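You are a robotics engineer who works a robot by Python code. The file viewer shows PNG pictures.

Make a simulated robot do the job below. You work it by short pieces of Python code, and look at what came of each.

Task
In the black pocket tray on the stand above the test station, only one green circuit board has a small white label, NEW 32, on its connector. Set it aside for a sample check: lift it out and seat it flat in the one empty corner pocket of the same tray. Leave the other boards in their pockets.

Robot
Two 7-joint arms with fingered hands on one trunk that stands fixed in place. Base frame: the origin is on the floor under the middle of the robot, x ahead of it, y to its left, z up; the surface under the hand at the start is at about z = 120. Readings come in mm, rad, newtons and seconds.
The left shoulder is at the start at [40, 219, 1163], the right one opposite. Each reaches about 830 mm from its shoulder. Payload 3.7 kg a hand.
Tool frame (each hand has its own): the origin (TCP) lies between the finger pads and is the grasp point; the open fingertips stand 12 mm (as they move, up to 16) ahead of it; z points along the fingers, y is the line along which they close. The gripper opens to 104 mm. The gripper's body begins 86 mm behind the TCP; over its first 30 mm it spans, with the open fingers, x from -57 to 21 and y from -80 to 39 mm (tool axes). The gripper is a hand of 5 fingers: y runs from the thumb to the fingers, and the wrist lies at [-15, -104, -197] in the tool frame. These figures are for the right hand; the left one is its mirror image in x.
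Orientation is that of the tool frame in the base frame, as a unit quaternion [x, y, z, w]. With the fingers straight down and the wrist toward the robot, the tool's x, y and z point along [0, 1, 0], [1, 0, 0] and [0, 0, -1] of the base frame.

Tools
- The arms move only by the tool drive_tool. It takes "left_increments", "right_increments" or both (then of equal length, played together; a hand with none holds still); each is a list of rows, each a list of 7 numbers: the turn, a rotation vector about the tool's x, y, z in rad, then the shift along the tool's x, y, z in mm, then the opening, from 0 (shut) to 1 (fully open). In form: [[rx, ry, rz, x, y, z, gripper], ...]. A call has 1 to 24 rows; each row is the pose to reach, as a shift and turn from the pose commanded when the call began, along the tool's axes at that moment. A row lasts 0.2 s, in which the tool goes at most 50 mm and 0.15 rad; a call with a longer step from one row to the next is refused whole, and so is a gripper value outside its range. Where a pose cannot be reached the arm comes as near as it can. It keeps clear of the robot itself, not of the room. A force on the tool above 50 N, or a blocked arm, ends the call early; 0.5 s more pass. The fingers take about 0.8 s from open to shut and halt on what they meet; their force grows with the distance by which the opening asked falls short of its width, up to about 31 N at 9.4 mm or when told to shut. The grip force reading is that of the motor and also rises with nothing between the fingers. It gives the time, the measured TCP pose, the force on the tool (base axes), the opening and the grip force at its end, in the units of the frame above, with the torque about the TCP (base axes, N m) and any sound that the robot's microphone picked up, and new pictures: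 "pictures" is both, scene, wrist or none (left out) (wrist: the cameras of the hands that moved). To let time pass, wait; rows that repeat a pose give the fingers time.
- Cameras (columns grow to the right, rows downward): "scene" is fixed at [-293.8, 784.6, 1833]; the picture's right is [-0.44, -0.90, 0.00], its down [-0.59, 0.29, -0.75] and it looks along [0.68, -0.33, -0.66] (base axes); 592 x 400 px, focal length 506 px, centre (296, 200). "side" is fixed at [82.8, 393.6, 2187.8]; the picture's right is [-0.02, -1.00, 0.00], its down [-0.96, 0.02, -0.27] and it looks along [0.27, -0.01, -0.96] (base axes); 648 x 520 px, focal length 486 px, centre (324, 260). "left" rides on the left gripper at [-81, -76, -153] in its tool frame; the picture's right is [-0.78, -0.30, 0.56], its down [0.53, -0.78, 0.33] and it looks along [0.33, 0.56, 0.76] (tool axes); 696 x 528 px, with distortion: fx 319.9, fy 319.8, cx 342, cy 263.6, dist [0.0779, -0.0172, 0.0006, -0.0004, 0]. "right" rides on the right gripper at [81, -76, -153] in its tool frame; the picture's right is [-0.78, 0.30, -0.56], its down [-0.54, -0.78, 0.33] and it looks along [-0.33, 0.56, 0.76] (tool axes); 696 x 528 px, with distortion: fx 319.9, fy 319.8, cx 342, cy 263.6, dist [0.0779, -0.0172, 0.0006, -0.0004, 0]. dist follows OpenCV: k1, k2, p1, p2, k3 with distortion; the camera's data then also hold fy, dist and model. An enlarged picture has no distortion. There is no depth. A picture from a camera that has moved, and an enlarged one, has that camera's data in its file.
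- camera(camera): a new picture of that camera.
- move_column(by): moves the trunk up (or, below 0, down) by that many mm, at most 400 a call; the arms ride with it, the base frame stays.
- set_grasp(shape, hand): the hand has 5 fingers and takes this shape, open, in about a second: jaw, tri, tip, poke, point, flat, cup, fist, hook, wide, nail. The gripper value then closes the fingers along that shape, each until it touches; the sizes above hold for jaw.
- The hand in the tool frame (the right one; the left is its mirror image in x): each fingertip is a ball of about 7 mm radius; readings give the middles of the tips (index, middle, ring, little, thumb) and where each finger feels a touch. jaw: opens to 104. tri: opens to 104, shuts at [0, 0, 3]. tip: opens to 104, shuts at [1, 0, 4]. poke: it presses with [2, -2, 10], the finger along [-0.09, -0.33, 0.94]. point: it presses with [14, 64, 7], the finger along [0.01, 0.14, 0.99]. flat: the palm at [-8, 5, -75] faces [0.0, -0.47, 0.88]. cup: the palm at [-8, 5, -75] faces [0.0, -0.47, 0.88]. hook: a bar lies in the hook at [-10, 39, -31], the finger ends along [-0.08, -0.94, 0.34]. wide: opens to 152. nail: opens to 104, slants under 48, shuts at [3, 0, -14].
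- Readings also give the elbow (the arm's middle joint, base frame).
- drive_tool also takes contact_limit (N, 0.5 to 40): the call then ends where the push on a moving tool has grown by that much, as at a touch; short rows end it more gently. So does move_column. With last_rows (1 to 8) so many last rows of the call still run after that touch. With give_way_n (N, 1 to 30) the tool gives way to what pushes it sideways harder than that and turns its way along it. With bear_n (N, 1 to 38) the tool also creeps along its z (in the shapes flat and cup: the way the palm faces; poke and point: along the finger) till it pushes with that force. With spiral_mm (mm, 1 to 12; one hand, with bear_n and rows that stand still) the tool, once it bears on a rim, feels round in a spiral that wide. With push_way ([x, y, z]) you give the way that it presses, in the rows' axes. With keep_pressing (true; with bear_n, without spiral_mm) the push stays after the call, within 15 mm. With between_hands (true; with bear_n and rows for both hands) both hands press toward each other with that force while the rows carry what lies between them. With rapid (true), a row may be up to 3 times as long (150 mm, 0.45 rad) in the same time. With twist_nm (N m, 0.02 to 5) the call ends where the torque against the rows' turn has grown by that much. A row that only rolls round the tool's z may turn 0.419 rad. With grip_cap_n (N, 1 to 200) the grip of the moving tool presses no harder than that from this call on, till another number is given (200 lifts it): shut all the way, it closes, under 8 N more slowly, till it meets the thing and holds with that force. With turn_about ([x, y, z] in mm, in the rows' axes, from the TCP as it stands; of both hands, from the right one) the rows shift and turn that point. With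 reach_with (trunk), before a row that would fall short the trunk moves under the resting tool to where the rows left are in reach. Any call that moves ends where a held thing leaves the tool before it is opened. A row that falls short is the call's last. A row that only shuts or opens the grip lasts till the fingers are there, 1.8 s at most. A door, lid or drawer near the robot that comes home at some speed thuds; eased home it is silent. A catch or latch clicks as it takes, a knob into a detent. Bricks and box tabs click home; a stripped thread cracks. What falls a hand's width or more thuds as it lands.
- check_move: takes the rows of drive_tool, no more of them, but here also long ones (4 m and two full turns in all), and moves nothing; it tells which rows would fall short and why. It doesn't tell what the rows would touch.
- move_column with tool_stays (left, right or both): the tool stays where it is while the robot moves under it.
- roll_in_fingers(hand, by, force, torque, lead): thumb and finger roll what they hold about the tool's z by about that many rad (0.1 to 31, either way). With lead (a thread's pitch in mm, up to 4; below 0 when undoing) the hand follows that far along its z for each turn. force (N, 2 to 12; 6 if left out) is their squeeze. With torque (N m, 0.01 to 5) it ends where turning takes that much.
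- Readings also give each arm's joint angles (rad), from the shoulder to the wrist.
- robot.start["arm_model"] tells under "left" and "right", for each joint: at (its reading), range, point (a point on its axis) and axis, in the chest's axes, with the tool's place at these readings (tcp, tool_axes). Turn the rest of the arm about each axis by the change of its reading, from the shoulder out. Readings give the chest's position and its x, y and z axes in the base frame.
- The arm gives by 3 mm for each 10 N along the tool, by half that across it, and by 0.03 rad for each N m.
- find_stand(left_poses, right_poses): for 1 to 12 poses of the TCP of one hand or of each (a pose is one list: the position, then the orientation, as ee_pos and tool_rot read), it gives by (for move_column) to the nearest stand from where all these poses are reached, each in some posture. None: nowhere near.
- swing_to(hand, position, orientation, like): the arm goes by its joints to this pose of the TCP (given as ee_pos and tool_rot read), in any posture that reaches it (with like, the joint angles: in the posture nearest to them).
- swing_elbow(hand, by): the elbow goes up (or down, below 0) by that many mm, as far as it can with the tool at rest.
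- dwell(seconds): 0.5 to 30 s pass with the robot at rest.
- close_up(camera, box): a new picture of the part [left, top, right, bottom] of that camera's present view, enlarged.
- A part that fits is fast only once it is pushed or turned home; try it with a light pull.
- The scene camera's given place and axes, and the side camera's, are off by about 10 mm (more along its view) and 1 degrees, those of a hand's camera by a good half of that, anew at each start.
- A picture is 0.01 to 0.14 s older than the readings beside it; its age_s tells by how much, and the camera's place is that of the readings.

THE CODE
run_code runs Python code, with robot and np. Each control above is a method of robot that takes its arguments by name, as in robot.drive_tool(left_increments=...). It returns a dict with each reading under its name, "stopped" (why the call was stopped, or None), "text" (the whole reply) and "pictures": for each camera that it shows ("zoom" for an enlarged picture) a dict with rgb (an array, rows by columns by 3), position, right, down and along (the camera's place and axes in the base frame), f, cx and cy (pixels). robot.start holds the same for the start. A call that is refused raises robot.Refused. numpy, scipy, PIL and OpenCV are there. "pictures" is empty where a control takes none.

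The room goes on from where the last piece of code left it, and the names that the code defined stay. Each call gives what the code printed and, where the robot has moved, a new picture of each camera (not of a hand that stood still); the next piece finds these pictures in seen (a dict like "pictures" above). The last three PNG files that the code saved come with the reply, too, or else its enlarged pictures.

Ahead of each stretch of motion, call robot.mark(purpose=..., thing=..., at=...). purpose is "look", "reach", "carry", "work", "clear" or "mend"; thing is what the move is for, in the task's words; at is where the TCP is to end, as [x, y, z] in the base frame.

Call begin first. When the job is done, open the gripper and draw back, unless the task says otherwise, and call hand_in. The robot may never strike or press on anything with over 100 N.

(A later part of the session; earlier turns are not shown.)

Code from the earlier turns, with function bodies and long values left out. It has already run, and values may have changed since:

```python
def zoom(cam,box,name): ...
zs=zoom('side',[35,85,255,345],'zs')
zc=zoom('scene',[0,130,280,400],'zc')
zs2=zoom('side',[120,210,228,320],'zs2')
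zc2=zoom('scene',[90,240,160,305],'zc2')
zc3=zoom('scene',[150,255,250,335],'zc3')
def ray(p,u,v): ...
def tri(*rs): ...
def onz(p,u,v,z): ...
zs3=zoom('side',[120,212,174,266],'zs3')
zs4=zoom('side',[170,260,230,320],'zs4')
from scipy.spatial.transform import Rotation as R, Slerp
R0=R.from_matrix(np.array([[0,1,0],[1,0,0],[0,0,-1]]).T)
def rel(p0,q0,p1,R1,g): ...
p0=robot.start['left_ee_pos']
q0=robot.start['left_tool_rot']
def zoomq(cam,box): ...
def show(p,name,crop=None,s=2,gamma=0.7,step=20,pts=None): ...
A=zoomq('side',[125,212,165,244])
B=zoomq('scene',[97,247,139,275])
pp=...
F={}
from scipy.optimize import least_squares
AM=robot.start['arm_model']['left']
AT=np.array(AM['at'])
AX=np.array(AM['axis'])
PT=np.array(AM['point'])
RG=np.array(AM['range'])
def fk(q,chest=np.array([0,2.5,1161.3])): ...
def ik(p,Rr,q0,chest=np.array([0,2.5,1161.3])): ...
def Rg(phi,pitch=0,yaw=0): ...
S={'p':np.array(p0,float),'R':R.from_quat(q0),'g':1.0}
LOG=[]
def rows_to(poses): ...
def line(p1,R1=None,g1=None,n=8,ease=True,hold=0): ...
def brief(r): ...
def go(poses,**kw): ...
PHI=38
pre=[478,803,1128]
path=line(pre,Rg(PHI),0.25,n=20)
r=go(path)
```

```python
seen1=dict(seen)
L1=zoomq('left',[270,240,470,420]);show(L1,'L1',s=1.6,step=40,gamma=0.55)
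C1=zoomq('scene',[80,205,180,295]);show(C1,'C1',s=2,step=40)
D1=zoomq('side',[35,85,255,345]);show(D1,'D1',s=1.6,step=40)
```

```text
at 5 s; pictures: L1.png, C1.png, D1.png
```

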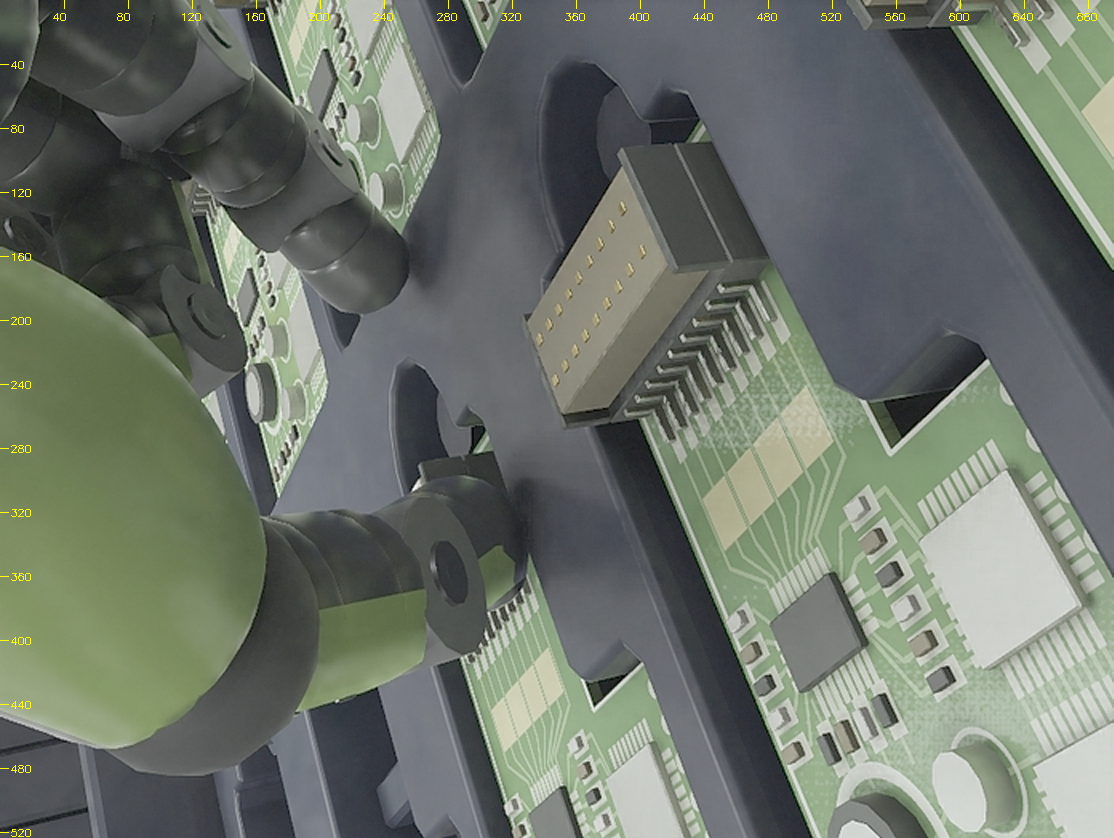

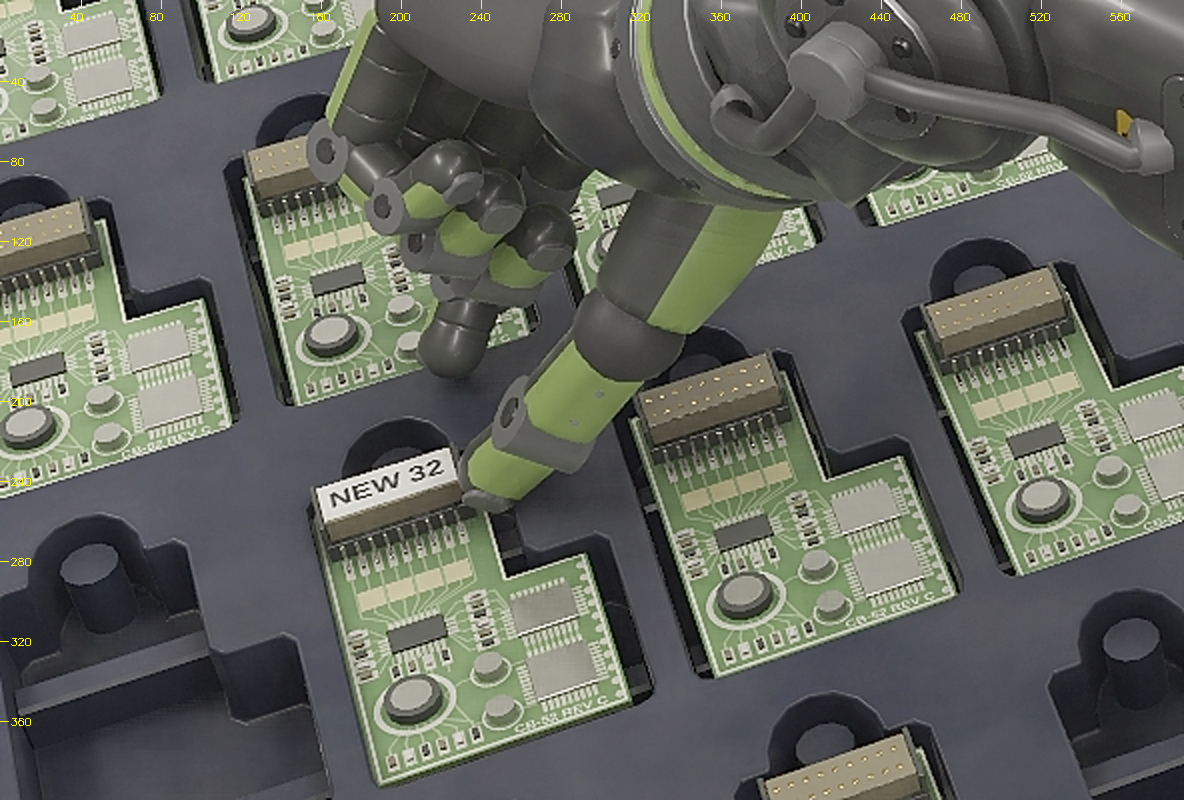

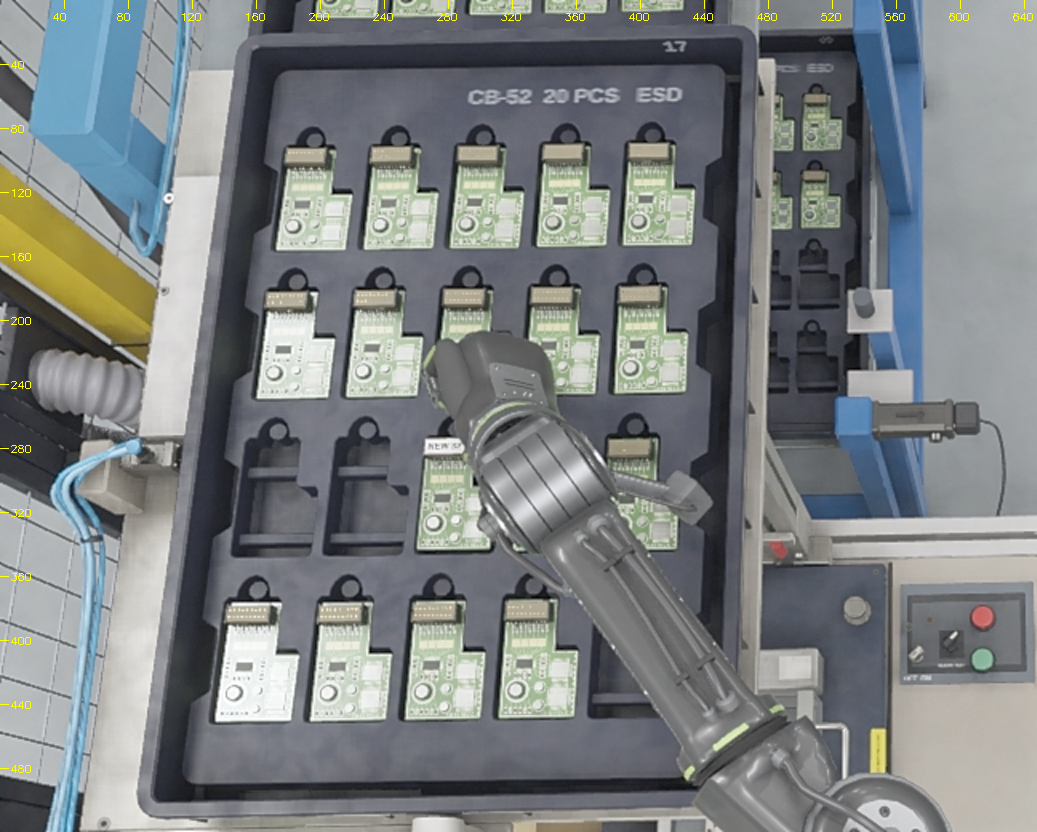

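```python
r1=LOG[-1]
print({k:v for k,v in L1.items() if k!='rgb'})
C2=zoomq('scene',[92,232,146,270]);show(C2,'C2',s=2,step=40,gamma=0.6)
L2=zoomq('left',[400,110,696,470]);show(L2,'L2',s=1.8,step=40)
C3=zoomq('scene',[125,222,205,282]);show(C3,'C3',s=2,step=40)
def proj(p,X):
    d=np.atleast_2d(X)-p['position'];z=d@p['along']
    return np.c_[p['cx']+p['f']*(d@p['right'])/z,p['cy']+p.get('fy',p['f'])*(d@p['down'])/z]
def tips(r):
    return np.array(r['left_ee_pos'])+R.from_quat(r['left_tool_rot']).apply(np.array(r['left_fingertips']))
T1=tips(r1);print(T1)
print(proj(C2,T1)*2,proj(L1,T1)*1.6)
```

```text
{'position': array([ 403.4,  641. , 1206.5]), 'right': array([-0.29, -0.27, -0.92]), 'down': array([-0.78,  0.63,  0.06]), 'along': array([ 0.56,  0.73, -0.39]), 'f': 945.3, 'cx': 266.9, 'cy': 69.6, 'age_s': 0.024}
[[ 500.31  800.55 1131.93]
 [ 475.22  776.21 1178.29]
 [ 472.72  783.93 1193.41]
 [ 472.24  789.37 1205.63]
 [ 458.81  799.2  1132.  ]]
[[ 427.85   12.98]
 [ 634.43 -261.88]
 [ 512.53 -342.95]
 [ 417.32 -423.67]
 [ 530.53  298.24]] [[ 400.94  259.93]
 [ 104.6   382.29]
 [ -54.54  464.23]
 [-187.04  513.58]
 [ 504.41  550.56]]
at 5 s; pictures: C2.png, L2.png, C3.png
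```

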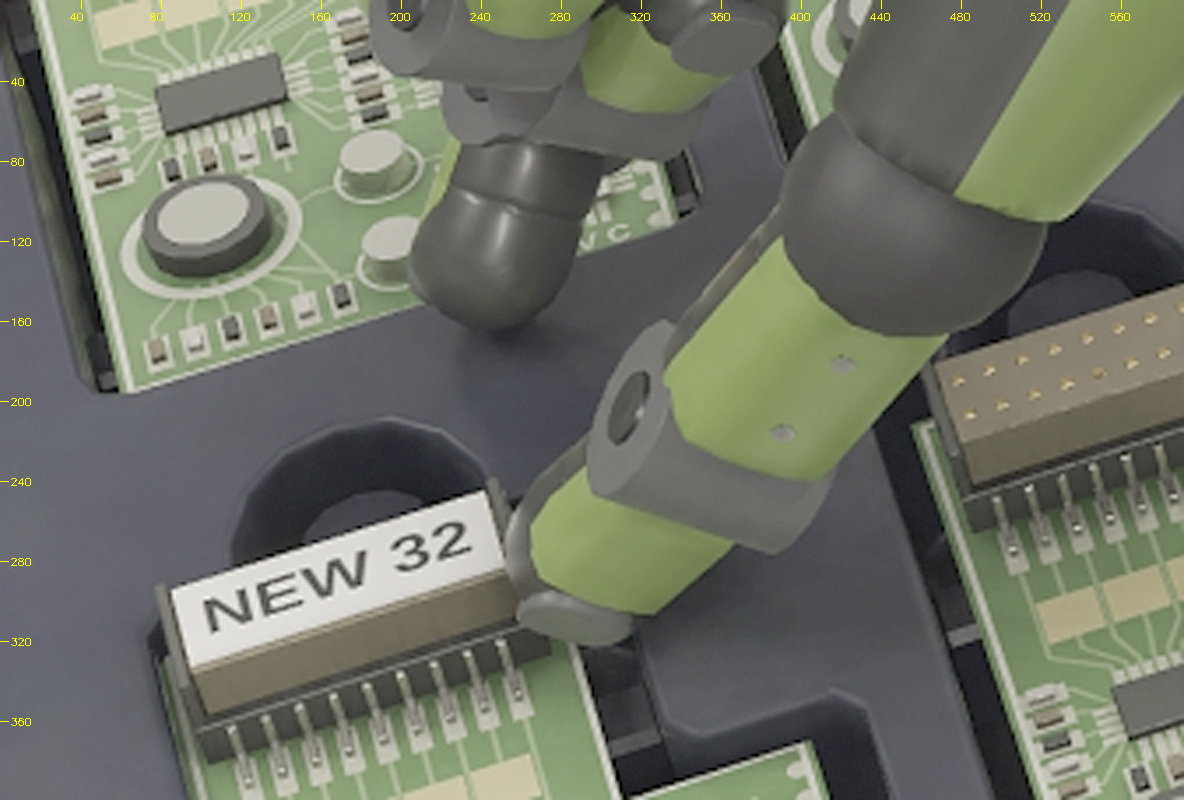

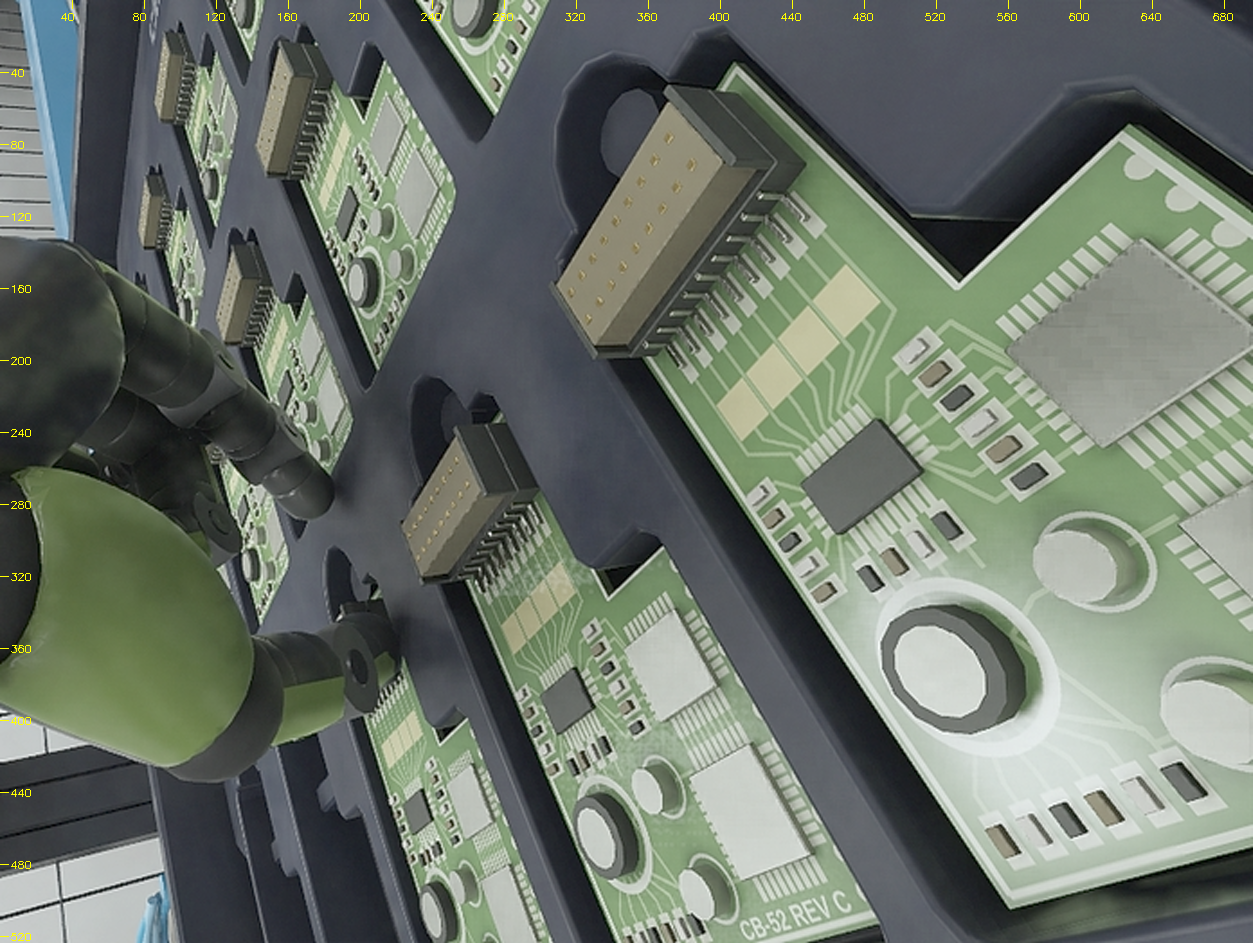

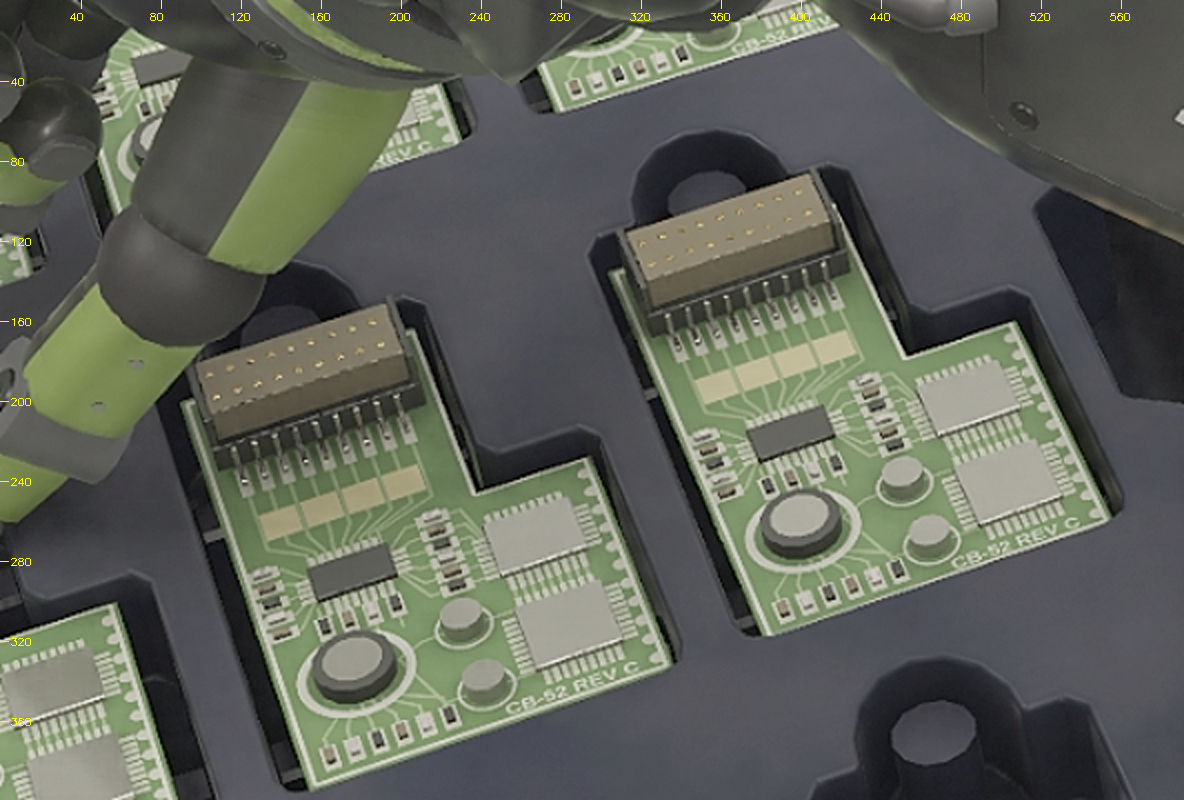

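```python
TR=np.array(r1['right_ee_pos'])+R.from_quat(r1['right_tool_rot']).apply(np.array(r1['right_fingertips']))
E1=zoomq('side',[560,185,648,275]);show(E1,'E1',s=1.6,step=40,pts=proj(E1,TR))
E2=zoomq('scene',[495,60,592,135]);show(E2,'E2',s=2,step=40,pts=proj(E2,TR))
E3=zoomq('side',[115,205,225,320]);show(E3,'E3',s=2,step=40,pts=proj(E3,T1))
```

```text
at 5 s; pictures: E1.png, E2.png, E3.png
```

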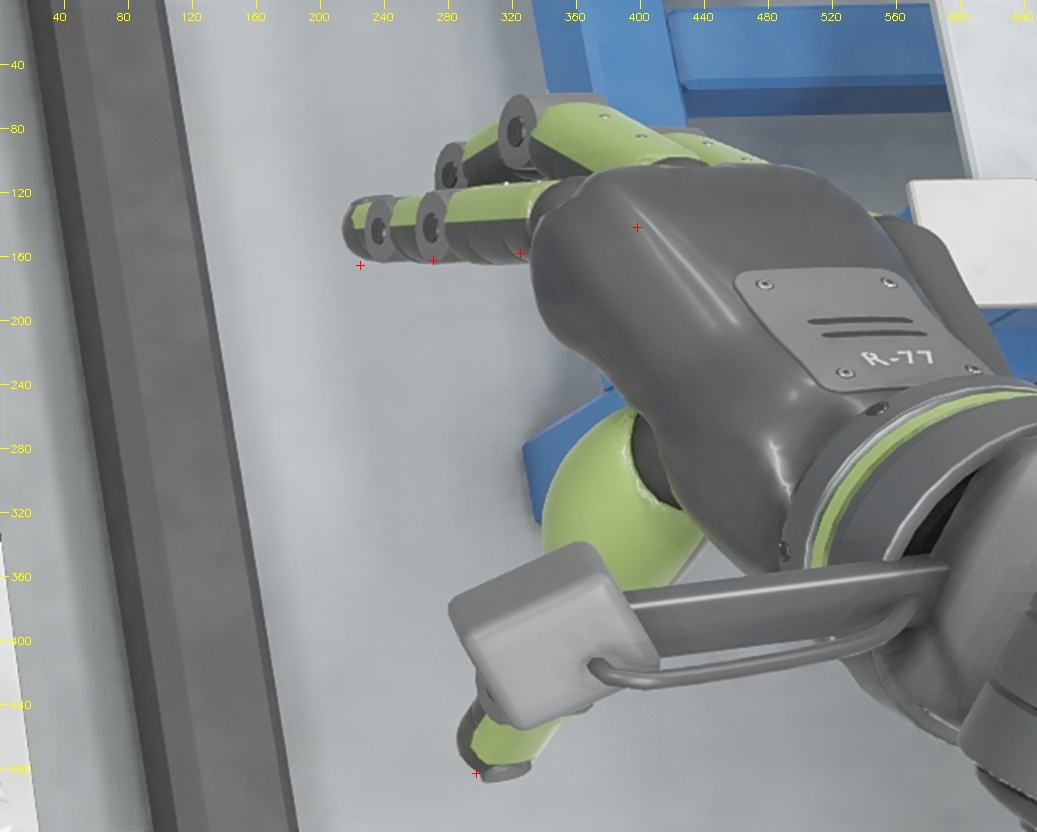

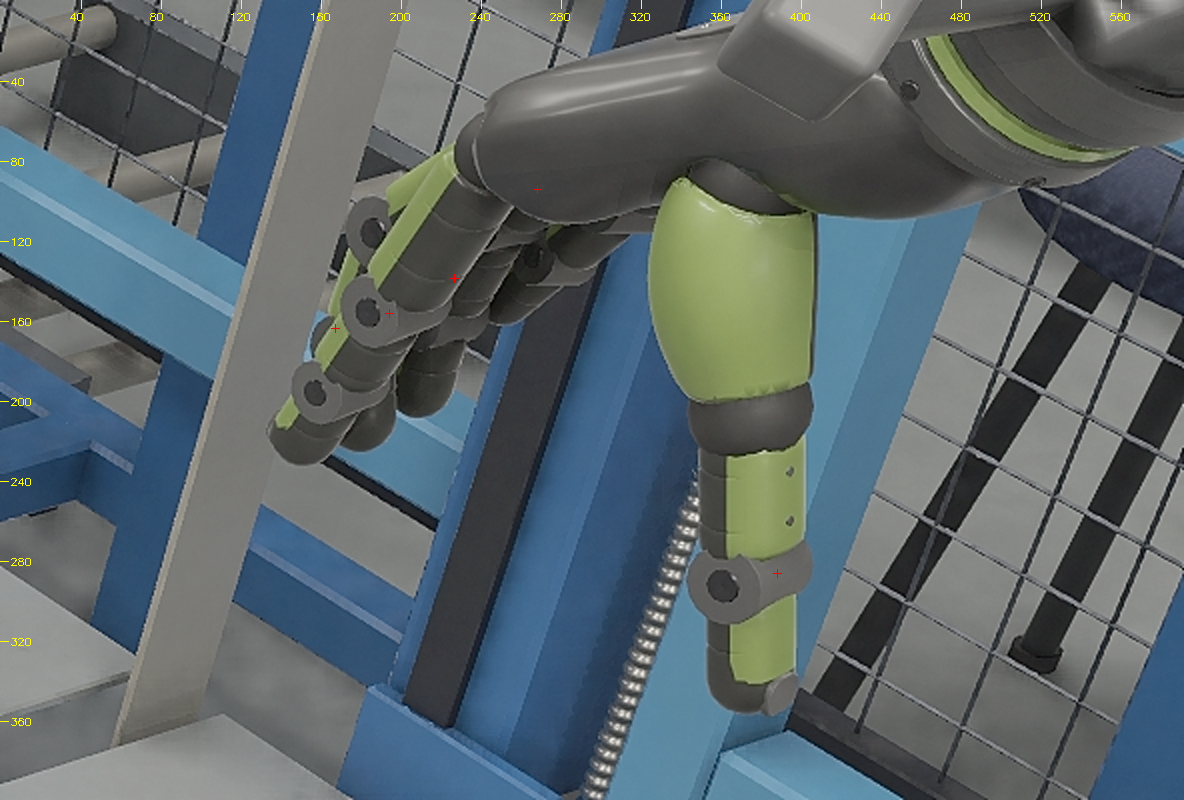

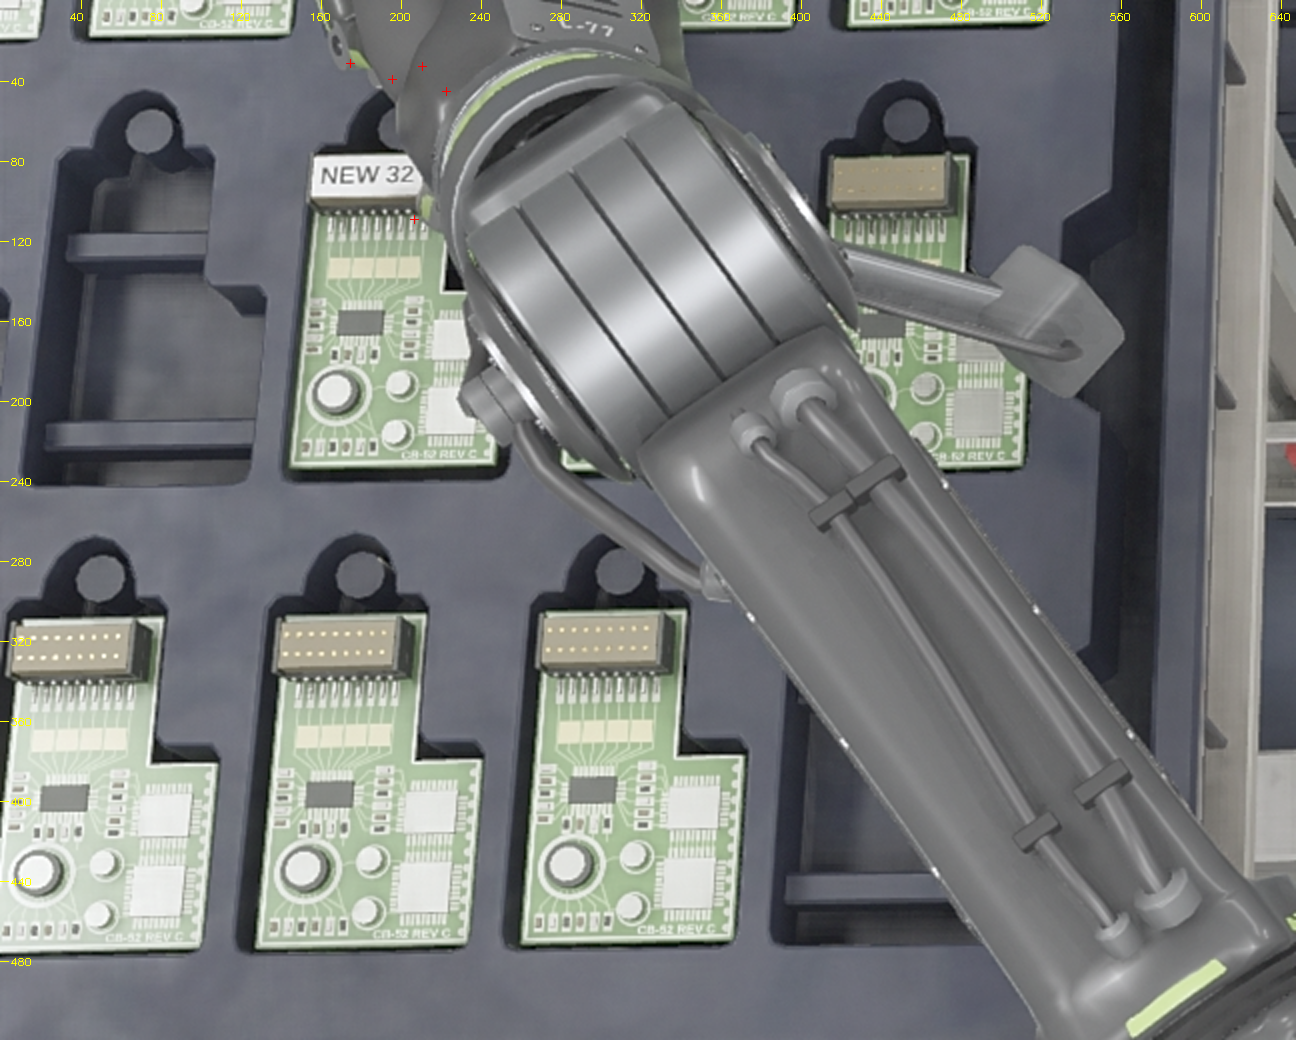

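```python
TOOL={}  # id(picture) -> tool rotation for hand pictures
CAMOF={}
def reg(p,cam,r=None):
    CAMOF[id(p)]=cam
    if r is not None: TOOL[id(p)]=R.from_quat(r['left_tool_rot'])
for p in (zs,zs2,zs3,zs4,A,D1,E1,E3): reg(p,'side')
for p in (zc,zc2,zc3,B,C1,C2,C3,E2): reg(p,'scene')
for p in (L1,L2): reg(p,'left',r1)
CAL={'side':np.zeros(6),'scene':np.zeros(6),'left':np.zeros(6)}
def cor(p,cal=None):
    cal=CAL if cal is None else cal
    c=cal[CAMOF[id(p)]]
    M=np.array([p['right'],p['down'],p['along']]).T
    M2=M@R.from_rotvec(c[3:]).as_matrix()
    q=dict(p);q['position']=p['position']+M@c[:3];q['right'],q['down'],q['along']=M2.T
    return q
OBS=[] # (name,picture,u,v,sigma_px)
def ob(name,p,x,y,s,sig=1.0): OBS.append((name,p,x/s,y/s,sig))
for k,(a,b) in pp.items():
    if k in('peg','tray_top'):continue
    ob('0'+k,A,*a,2,2.5);ob('0'+k,B,*b,2,2.5)
ob('0cap2',zs2,281.5,433.5,1,1.5);ob('0cap2',zc3,136.5,319.5,1,1.5)
ob('0b2_bl',zs2,257.5,476.5,1,1.5);ob('0b2_bl',zc3,122.5,373.5,1,1.5)
ob('0peg2',zs2,442.5,277.5,1,1.5);ob('0peg2',zc3,271.5,106.5,1,1.5)
for k,a,b in [('Eb_in',(962,277),(909,355)),('Eb_r',(1128,124),(1017,321)),('Eb_bl',(1011,909),(762,636)),('Epad_tr',(848,264),(847,330)),('Epad_br',(880,299),(858,356)),('Epad_tl',(718,407),(694,381)),('Epad_bl',(742,440),(704,408)),('Ecap',(939,671),(801,514)),
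 ('Db_in',(609,596),(479,490)),('Db_r',(662,547),(591,457)),('Dpad_tr',(560,562),(416,464)),('Dpad_bl',(514,654),(268,543)),('Dcap',(598,833),(353,656)),('Fb_bl',(499,116),(557,112))]:
    ob(k,L2,*a,1.8,1.2);ob(k,C3,*b,2,1.5)
ob('Ccap',L2,431,912,1.8,1.5);ob('Ccap',C1,413,697,2,1.2);ob('Ccap',E3,334,391,2,1.2)
ob('Cpad_tr',L1,548,650,1.6,2);ob('Cpad_tr',C1,464,559,2,1.2);ob('Cpad_tr',E3,421,257,2,1.2)
ob('Cpad_bl',L1,505,752,1.6,2);ob('Cpad_bl',C1,365,613,2,1.2);ob('Cpad_bl',E3,327,279,2,1.2)
ob('Clab_tl',C2,171,590,2,1.5);ob('Clab_tl',E3,314,157,2,1.2)
ob('Clab_bl',C2,191,669,2,1.5);ob('Clab_bl',E3,311,196,2,1.2)
ob('Cb_bl',C1,381,783,2,1.5);ob('Cb_bl',E3,290,468,2,1.2)
ob('Epad_tr',E3,941,258,2,2)
KNOWN={'li':T1[0],'lt':T1[4],'ri':TR[0],'rt':TR[4],'rm':TR[1],'rr':TR[2]}
ob('li',C2,491,250,2,2.5);ob('li',L1,362,268,1.6,2.5);ob('lt',C2,587,545,2,6);ob('lt',L1,478,530,1.6,6)
ob('ri',E1,372,229,1.6,3);ob('rt',E1,489,738,1.6,3)
ob('ri',E2,301,433,2,2);ob('rt',E2,746,676,2,2.5);ob('rm',E2,361,419,2,2);ob('rr',E2,423,388,2,2)
PLANE=['0b_tr','0b_in','0b_r','0pad_tr','0pad_bl','0b2_bl','Eb_in','Eb_r','Eb_bl','Epad_tr','Epad_br','Epad_tl','Epad_bl','Db_in','Db_r','Dpad_tr','Dpad_bl','Fb_bl','Cpad_tr','Cpad_bl','Cb_bl']
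def BA(verbose=True):
    global CAL,PTS
    names=sorted({o[0] for o in OBS}-set(KNOWN))
    X0=[tri(*[ray(cor(o[1]),o[2],o[3]) for o in OBS if o[0]==n])[0] for n in names]
    cams=list(CAL)
    def unpack(x):
        cal={c:x[6*i:6*i+6] for i,c in enumerate(cams)}
        P=dict(zip(names,x[21:].reshape(-1,3)));P.update(KNOWN);return cal,x[18:21],P
    def f(x):
        cal,pl,P=unpack(x);res=[];cache={}
        for n,p,u,v,sg in OBS:
            if id(p) not in cache: cache[id(p)]=cor(p,cal)
            res+=list((proj(cache[id(p)],P[n])[0]-[u,v])/sg)
        for c in cams:
            k=0.55 if c=='left' else 1
            res+=list(cal[c][:3]/(k*np.array([8,8,15])))+list(cal[c][3:]/(k*0.015))
        res+=[(P[n][2]-pl[0]-pl[1]*(P[n][0]-450)-pl[2]*(P[n][1]-750))/0.4 for n in PLANE]+[pl[1]/0.005,pl[2]/0.005]
        return np.array(res)
    s=least_squares(f,np.r_[np.concatenate([CAL[c] for c in cams]),1120,0,0,np.ravel(X0)],x_scale='jac',loss='soft_l1')
    CAL,pl,PTS=unpack(s.x)
    print('cost',s.cost,'plane',pl[0],pl[1:]*1000)
    for c in cams: print(c,CAL[c][:3],np.degrees(CAL[c][3:]))
    for i,o in enumerate(OBS):
        if np.abs(s.fun[2*i:2*i+2]).max()>2: print('big',o[0],CAMOF[id(o[1])],s.fun[2*i:2*i+2])
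    if verbose:
        for n in names: print(n,PTS[n])
BA()
```

```text
cost 20.177679634889977 plane 1119.5224724807138 [-4.99  1.3 ]
side [-3.8   4.1  -6.78] [-0.13 -0.13  0.14]
scene [  3.17  -4.71 -12.33] [ 0.94 -0.23  0.4 ]
left [ 5.72  0.36 -7.35] [ 0.43 -0.04  0.  ]
big Eb_bl scene [2.23 1.31]
big Db_r scene [-2.41  0.11]
big lt left [-2.36  1.28]
0b2_bl [ 264.42  762.14 1120.51]
0b_in [ 430.18  793.41 1119.63]
0b_r [ 429.8   776.52 1119.6 ]
0b_tr [ 467.97  793.4  1119.48]
0cap2 [ 284.36  751.95 1120.74]
0con_base_bl [ 451.31  826.48 1119.79]
0con_base_br [ 451.03  795.7  1119.98]
0lab_bl [ 452.71  825.07 1130.74]
0lab_br [ 452.58  796.96 1130.65]
0lab_tl [ 463.46  825.13 1130.67]
0lab_tr [ 463.31  796.99 1130.51]
0pad_bl [ 434.07  823.22 1119.7 ]
0pad_tr [ 439.51  800.02 1119.6 ]
0peg2 [ 359.65  679.9  1118.4 ]
0tray_a [ 473.28  793.01 1124.08]
0tray_b [ 470.29  790.95 1123.44]
0tray_c [ 473.77  829.21 1122.91]
0tray_d [ 469.96  831.66 1123.68]
0tray_e [ 435.39  776.03 1123.74]
0tray_f [ 432.07  773.89 1123.58]
Cb_bl [ 391.4   838.4  1120.03]
Ccap [ 410.74  828.04 1122.28]
Clab_bl [ 460.66  835.2  1130.26]
Clab_tl [ 471.09  835.12 1130.69]
Cpad_bl [ 441.69  833.1  1119.66]
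Cpad_tr [ 447.24  810.45 1119.61]
Db_in [ 435.62  734.13 1119.68]
Db_r [ 434.99  718.6  1120.19]
Dcap [ 409.02  758.44 1122.27]
Dpad_bl [ 439.74  764.29 1119.5 ]
Dpad_tr [ 445.28  741.11 1119.57]
Eb_bl [ 388.    704.16 1119.87]
Eb_in [ 434.6   669.2  1119.47]
Eb_r [ 434.5   652.76 1119.47]
Ecap [ 407.01  693.42 1122.82]
Epad_bl [ 438.4   699.59 1119.28]
Epad_br [ 438.69  676.09 1119.38]
Epad_tl [ 443.67  699.58 1119.45]
Epad_tr [ 443.93  676.06 1119.45]
Fb_bl [ 510.67  702.87 1119.1 ]
at 5 s; pictures: none, as the robot has not moved
```

```python
def sync(r):
    S['p']=np.array(r['left_ee_pos'],float);S['R']=R.from_quat(r['left_tool_rot'])
def spline(way,n,R1=None,g1=None,hold=0):
    from scipy.interpolate import PchipInterpolator
    W=np.vstack([S['p']]+[np.array(w,float) for w in way])
    d=np.r_[0,np.cumsum(np.linalg.norm(np.diff(W,axis=0),axis=1))];d/=d[-1]
    f=PchipInterpolator(d,W)
    R1=S['R'] if R1 is None else R1; g1=S['g'] if g1 is None else g1
    sl=Slerp([0,1],R.concatenate([S['R'],R1]));out=[]
    for i in range(1,n+1):
        s=min(1,(1-np.cos(np.pi*i/n))/2)
        out.append((f(s),sl(s),S['g']+(g1-S['g'])*s))
    return out+[out[-1]]*hold
sync(r1)
tgt=[466,816.5,1149]
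robot.mark(purpose='mend',thing='green circuit board labelled NEW 32',at=tgt)
path=spline([[479.5,797,1146],[474,804,1151],tgt],8,Rg(PHI),0.25,hold=1)
r2=go(path)
T2=tips(r2);print(T2)
L3=zoomq('left',[270,240,470,420]);reg(L3,'left',r2)
C4=zoomq('scene',[88,225,148,280]);reg(C4,'scene')
show(L3,'L3',s=1.6,step=40,gamma=0.55,pts=proj(cor(L3),np.vstack([T2[[0,4]],PTS['Clab_tl'],PTS['Clab_bl'],PTS['Cpad_tr'],PTS['Cpad_bl']])))
show(C4,'C4',s=2,step=40,gamma=0.6,pts=proj(cor(C4),np.vstack([T2[[0,4]],PTS['Clab_tl'],PTS['Clab_bl'],PTS['Cpad_tr'],PTS['Cpad_bl']])))
```

```text
time: 8.3
left_ee_pos: [463.2, 815.3, 1150.3]
left_tool_rot: [0.669, 0.669, 0.227, -0.231]
left_force: [0.3, -0.1, -0.5]
left_torque: [0.03, 0.05, 0.0]
left_opening: 26.9
left_gripper_force: 0.0
left_shape: tip
left_fingertips: [[0.0, 19.8, 3.2], [9.1, -4.5, -47.8], [24.5, -6.9, -55.0], [36.3, -7.3, -61.3], [0.2, -21.3, 2.9]]
left_joint angles: [-0.756, 2.032, 0.576, 0.524, 1.977, -0.855, -0.969]
left_elbow: [157.9, 499.5, 1261.4]
right_ee_pos: [374.2, -134.1, 1255.3]
right_tool_rot: [0.708, 0.706, -0.001, 0.001]
right_force: [-0.2, -0.5, 1.1]
right_torque: [-0.01, 0.01, 0.01]
right_opening: 103.6
right_gripper_force: 0.2
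right_shape: jaw
right_fingertips: [[6.0, 57.4, 3.2], [-11.1, 58.5, 4.2], [-28.1, 58.3, -0.2], [-43.4, 56.8, -18.9], [-0.3, -59.6, 2.2]]
right_joint angles: [2.082, 0.661, -1.079, 1.955, 1.625, -1.99, 1.278]
right_elbow: [264.9, -400.4, 1297.9]
left joints allow a turn about the tool's z of: [0.0, -0.349]
trunk travel left (down, up): [-400.0, 71.0]
chest position: [1.7, 3.0, 1162.4]
chest axes: [[1.0, 0.0, -0.0012], [0.0, 1.0, -0.0018], [0.0012, 0.0018, 1.0]]
[[ 482.98  817.3  1147.67]
 [ 458.97  793.19 1193.67]
 [ 456.64  800.94 1208.81]
 [ 456.29  806.41 1221.02]
 [ 441.89  817.2  1148.24]]
at 8 s; pictures: scene, left, side, L3.png, C4.png
```

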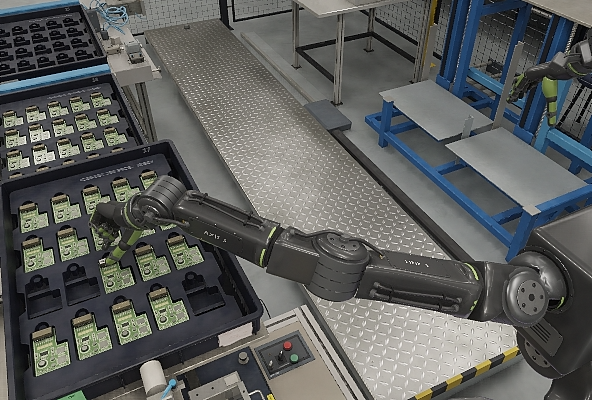

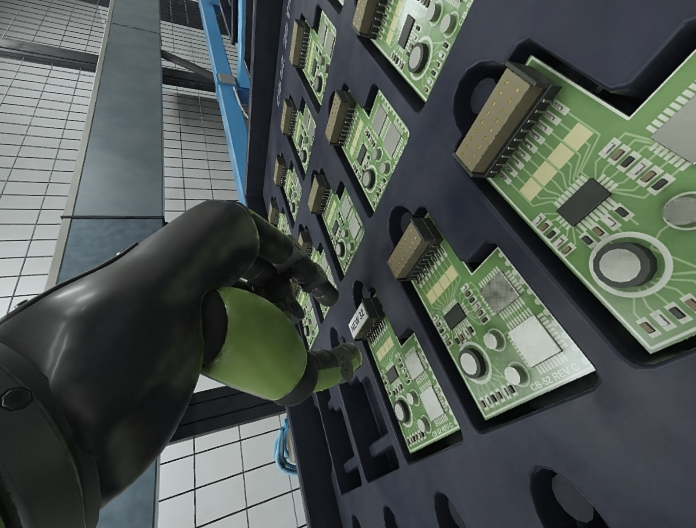

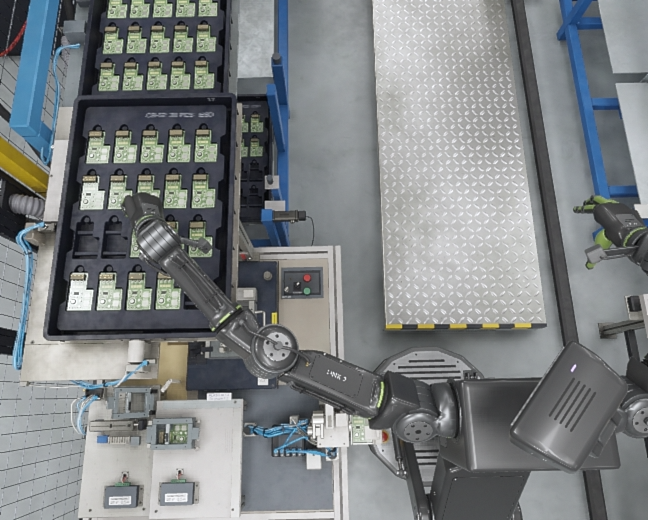

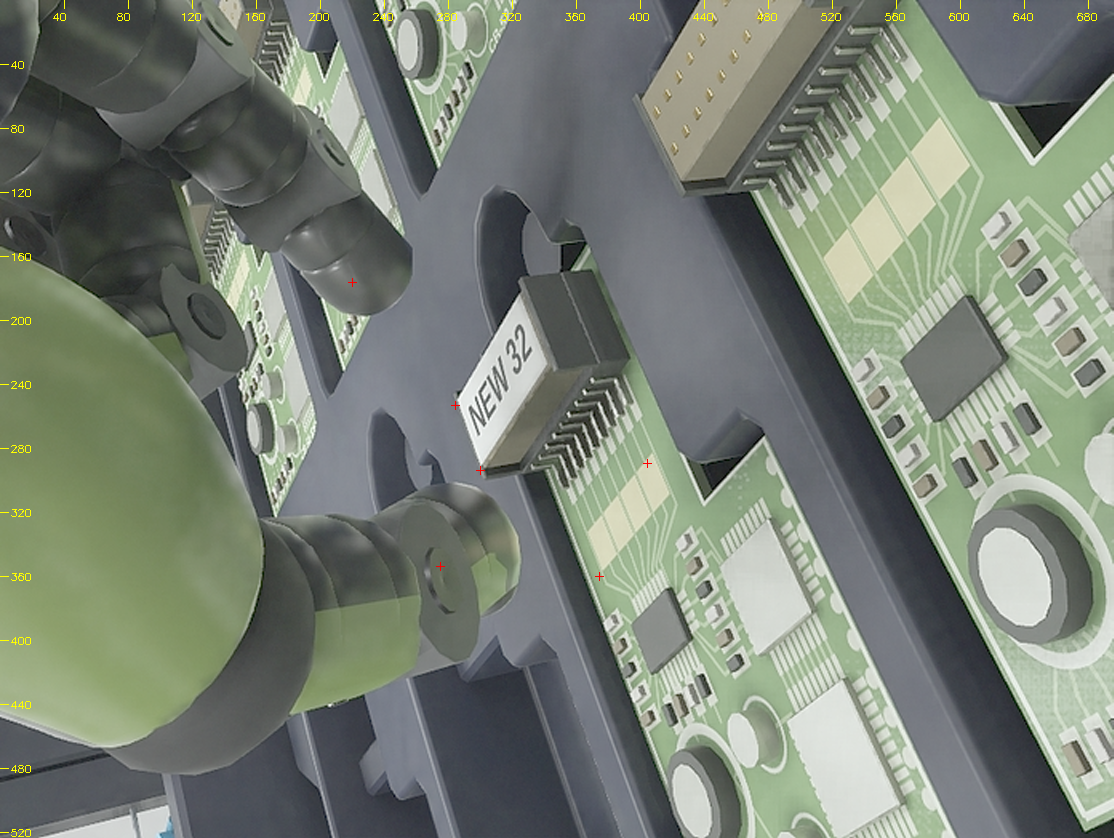

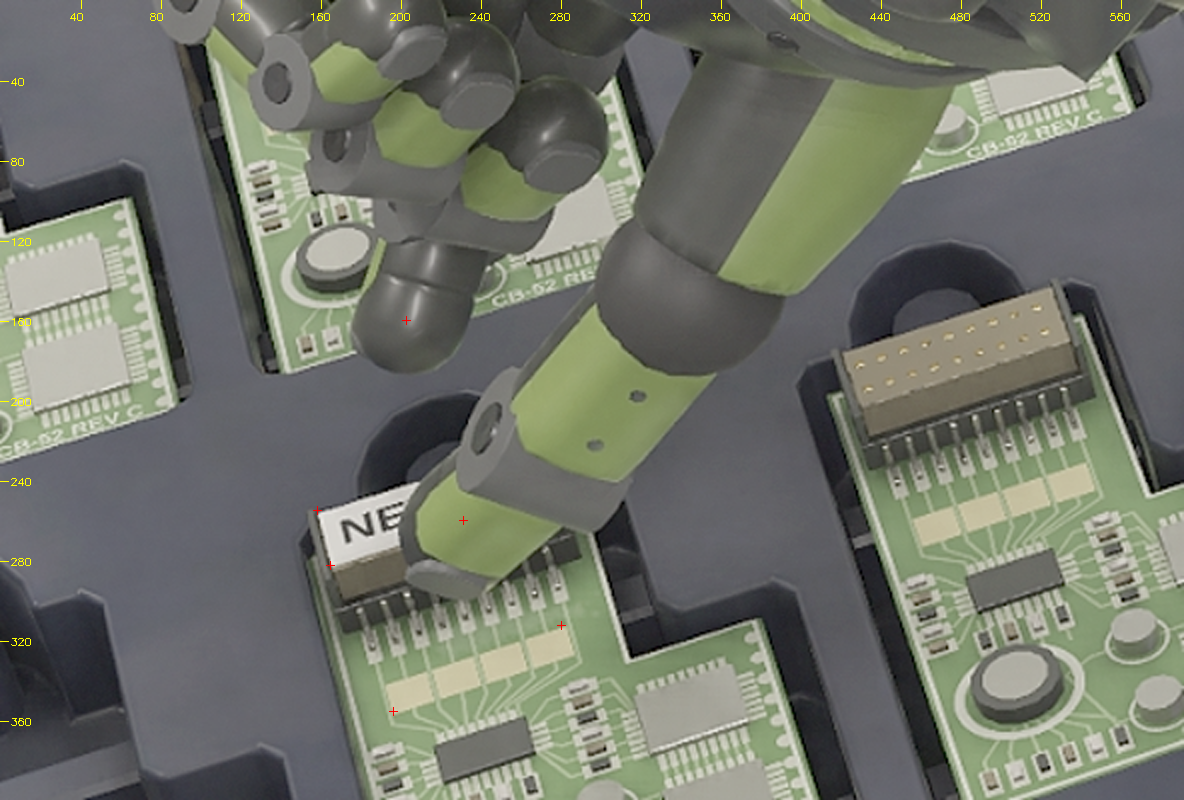

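```python
OBS[:]=[o for o in OBS if not(o[0] in('li','lt') and o[1] is L1)]
ob('li',L1,357,260,1.6,2.5);ob('lt',L1,462,543,1.6,4)
KNOWN['li2']=T2[0];KNOWN['lt2']=T2[4]
ob('li2',L3,359,262,1.6,2.5);ob('lt2',L3,453,551,1.6,4)
ob('li2',C4,410,317,2,2);
ob('Clab_tl',L3,458,400,1.6,1.5);ob('Clab_bl',L3,481,466,1.6,1.5)
ob('Clab_tr',L3,523,296,1.6,1.5);ob('Clab_br',L3,553,364,1.6,1.5);ob('Clab_tr',C2,485,491,2,1.5)
ob('Clab_br',C2,510,567,2,4)
ob('Cpad_tr',L3,652,453,1.6,1.5);ob('Cpad_bl',L3,603,571,1.6,1.5)
ob('Cb_in',L3,706,500,1.6,1.5);ob('Cb_in',C4,633,657,2,1.5)
ob('Cb_r',L3,763,435,1.6,1.5);ob('Cb_r',C4,761,619,2,1.5)
ob('Dpad_tr',L3,940,119,1.6,1.5);ob('Dpad_bl',L3,849,304,1.6,1.5);ob('Db_in',L3,1036,149,1.6,1.5);ob('Dcap',L3,1014,576,1.6,1.5)
ob('Ccap',L3,697,805,1.6,2)
PLANE+=['Cb_in','Cb_r']
BA(False)
for n in sorted(PTS):
    if n[0]=='C':print(n,PTS[n])
cc=np.mean([PTS['Clab_'+k] for k in('tl','tr','bl','br')],0);print(cc)
```

```text
cost 49.122572293925565 plane 1120.4006234202147 [-2.96 -2.11]
side [-11.95   1.88  -7.48] [-0.27  0.21  0.14]
scene [ -2.5   -3.55 -10.76] [0.99 0.02 0.4 ]
left [ 7.2   1.29 -5.72] [ 0.16 -0.66  0.17]
big Eb_r scene [-2.21  0.32]
big Eb_bl scene [2.15 0.39]
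big Db_in left [ 0.47 -3.58]
big Db_r scene [-2.13  0.1 ]
big Dpad_tr left [ 0.41 -2.4 ]
big li left [ 2.41 -2.34]
big Dpad_tr left [-0.56  2.03]
big Dpad_bl left [-0.42  2.29]
big Db_in left [-0.59  3.34]
Cb_bl [ 390.95  838.72 1120.51]
Cb_in [ 436.83  803.14 1120.15]
Cb_r [ 436.77  786.63 1120.29]
Ccap [ 409.77  828.22 1122.94]
Clab_bl [ 459.57  835.27 1131.35]
Clab_br [ 459.42  806.94 1130.58]
Clab_tl [ 470.09  835.18 1131.5 ]
Clab_tr [ 469.92  807.12 1131.13]
Cpad_bl [ 440.89  833.33 1120.47]
Cpad_tr [ 446.6   810.56 1120.29]
[ 464.75  821.13 1131.14]
at 8 s; pictures: none, as the robot has not moved
```

```python
sync(r2)
gx,gy=465.7,816.7
robot.mark(purpose='reach',thing='green circuit board labelled NEW 32',at=[gx,gy,1130])
zz=[1148,1144,1140,1136.5,1134,1132.5,1131.5,1130.7,1130,1129.3]
fr=[0.4,0.8,1,1,1,1,1,1,1,1]
path=[(np.r_[S['p'][:2]+(np.array([gx,gy])-S['p'][:2])*f,z],Rg(PHI),0.25-0.035*f) for z,f in zip(zz,fr)]
r3=go(path,contact_limit=2.0)
T3=tips(r3);print(T3)
L4=zoomq('left',[290,260,410,400]);reg(L4,'left',r3)
C5=zoomq('scene',[88,235,138,280]);reg(C5,'scene')
show(L4,'L4',s=1.6,step=40,gamma=0.55,pts=proj(cor(L4),np.vstack([T3[[0,4]],PTS['Clab_tl'],PTS['Clab_bl'],PTS['Cpad_tr'],PTS['Cpad_bl']])))
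show(C5,'C5',s=2,step=40,gamma=0.6,pts=proj(cor(C5),np.vstack([T3[[0,4]],PTS['Clab_tl'],PTS['Clab_bl'],PTS['Cpad_tr'],PTS['Cpad_bl']])))
```

```text
time: 10.7
left_ee_pos: [466.4, 816.0, 1131.7]
left_tool_rot: [0.667, 0.67, 0.232, -0.229]
left_force: [0.4, 0.1, 2.6]
left_torque: [0.01, 0.06, 0.01]
left_opening: 21.5
left_gripper_force: 0.1
left_shape: tip
left_fingertips: [[0.0, 19.4, 4.0], [9.1, -4.5, -47.8], [24.5, -6.5, -55.7], [36.6, -8.1, -62.0], [0.9, -19.2, 2.4]]
left_touch: [-, -, -, -, [-3.2, -21.7, 11.3]]
left_joint angles: [-0.764, 2.002, 0.567, 0.574, 1.96, -0.803, -0.937]
left_elbow: [150.0, 501.9, 1255.8]
right_ee_pos: [374.7, -133.9, 1255.1]
right_tool_rot: [0.708, 0.706, -0.001, 0.001]
right_force: [0.4, 0.0, 0.4]
right_torque: [-0.02, 0.02, 0.01]
right_opening: 103.6
right_gripper_force: 0.1
right_shape: jaw
right_fingertips: [[6.0, 57.4, 3.2], [-11.1, 58.5, 4.2], [-28.1, 58.3, -0.2], [-43.4, 56.8, -18.9], [-0.3, -59.6, 2.2]]
right_joint angles: [2.082, 0.661, -1.079, 1.953, 1.625, -1.99, 1.278]
right_elbow: [264.9, -400.4, 1297.9]
left joints allow a turn about the tool's z of: [0.0, -0.175]
trunk travel left (down, up): [-400.0, 71.0]
chest position: [1.9, 2.9, 1162.4]
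chest axes: [[1.0, 0.0, -0.0014], [0.0, 1.0, -0.0017], [0.0014, 0.0017, 1.0]]
stopped in row 10 (left hand): the force on the tool changed by as much as was asked; the commanded pose now lies on the row's line, as far along as the tool got
[[ 485.81  818.52 1128.65]
 [ 461.73  793.69 1174.93]
 [ 459.62  800.95 1190.63]
 [ 457.94  806.59 1203.04]
 [ 447.2   818.14 1130.26]]
at 11 s; pictures: scene, left, side, L4.png, C5.png
```

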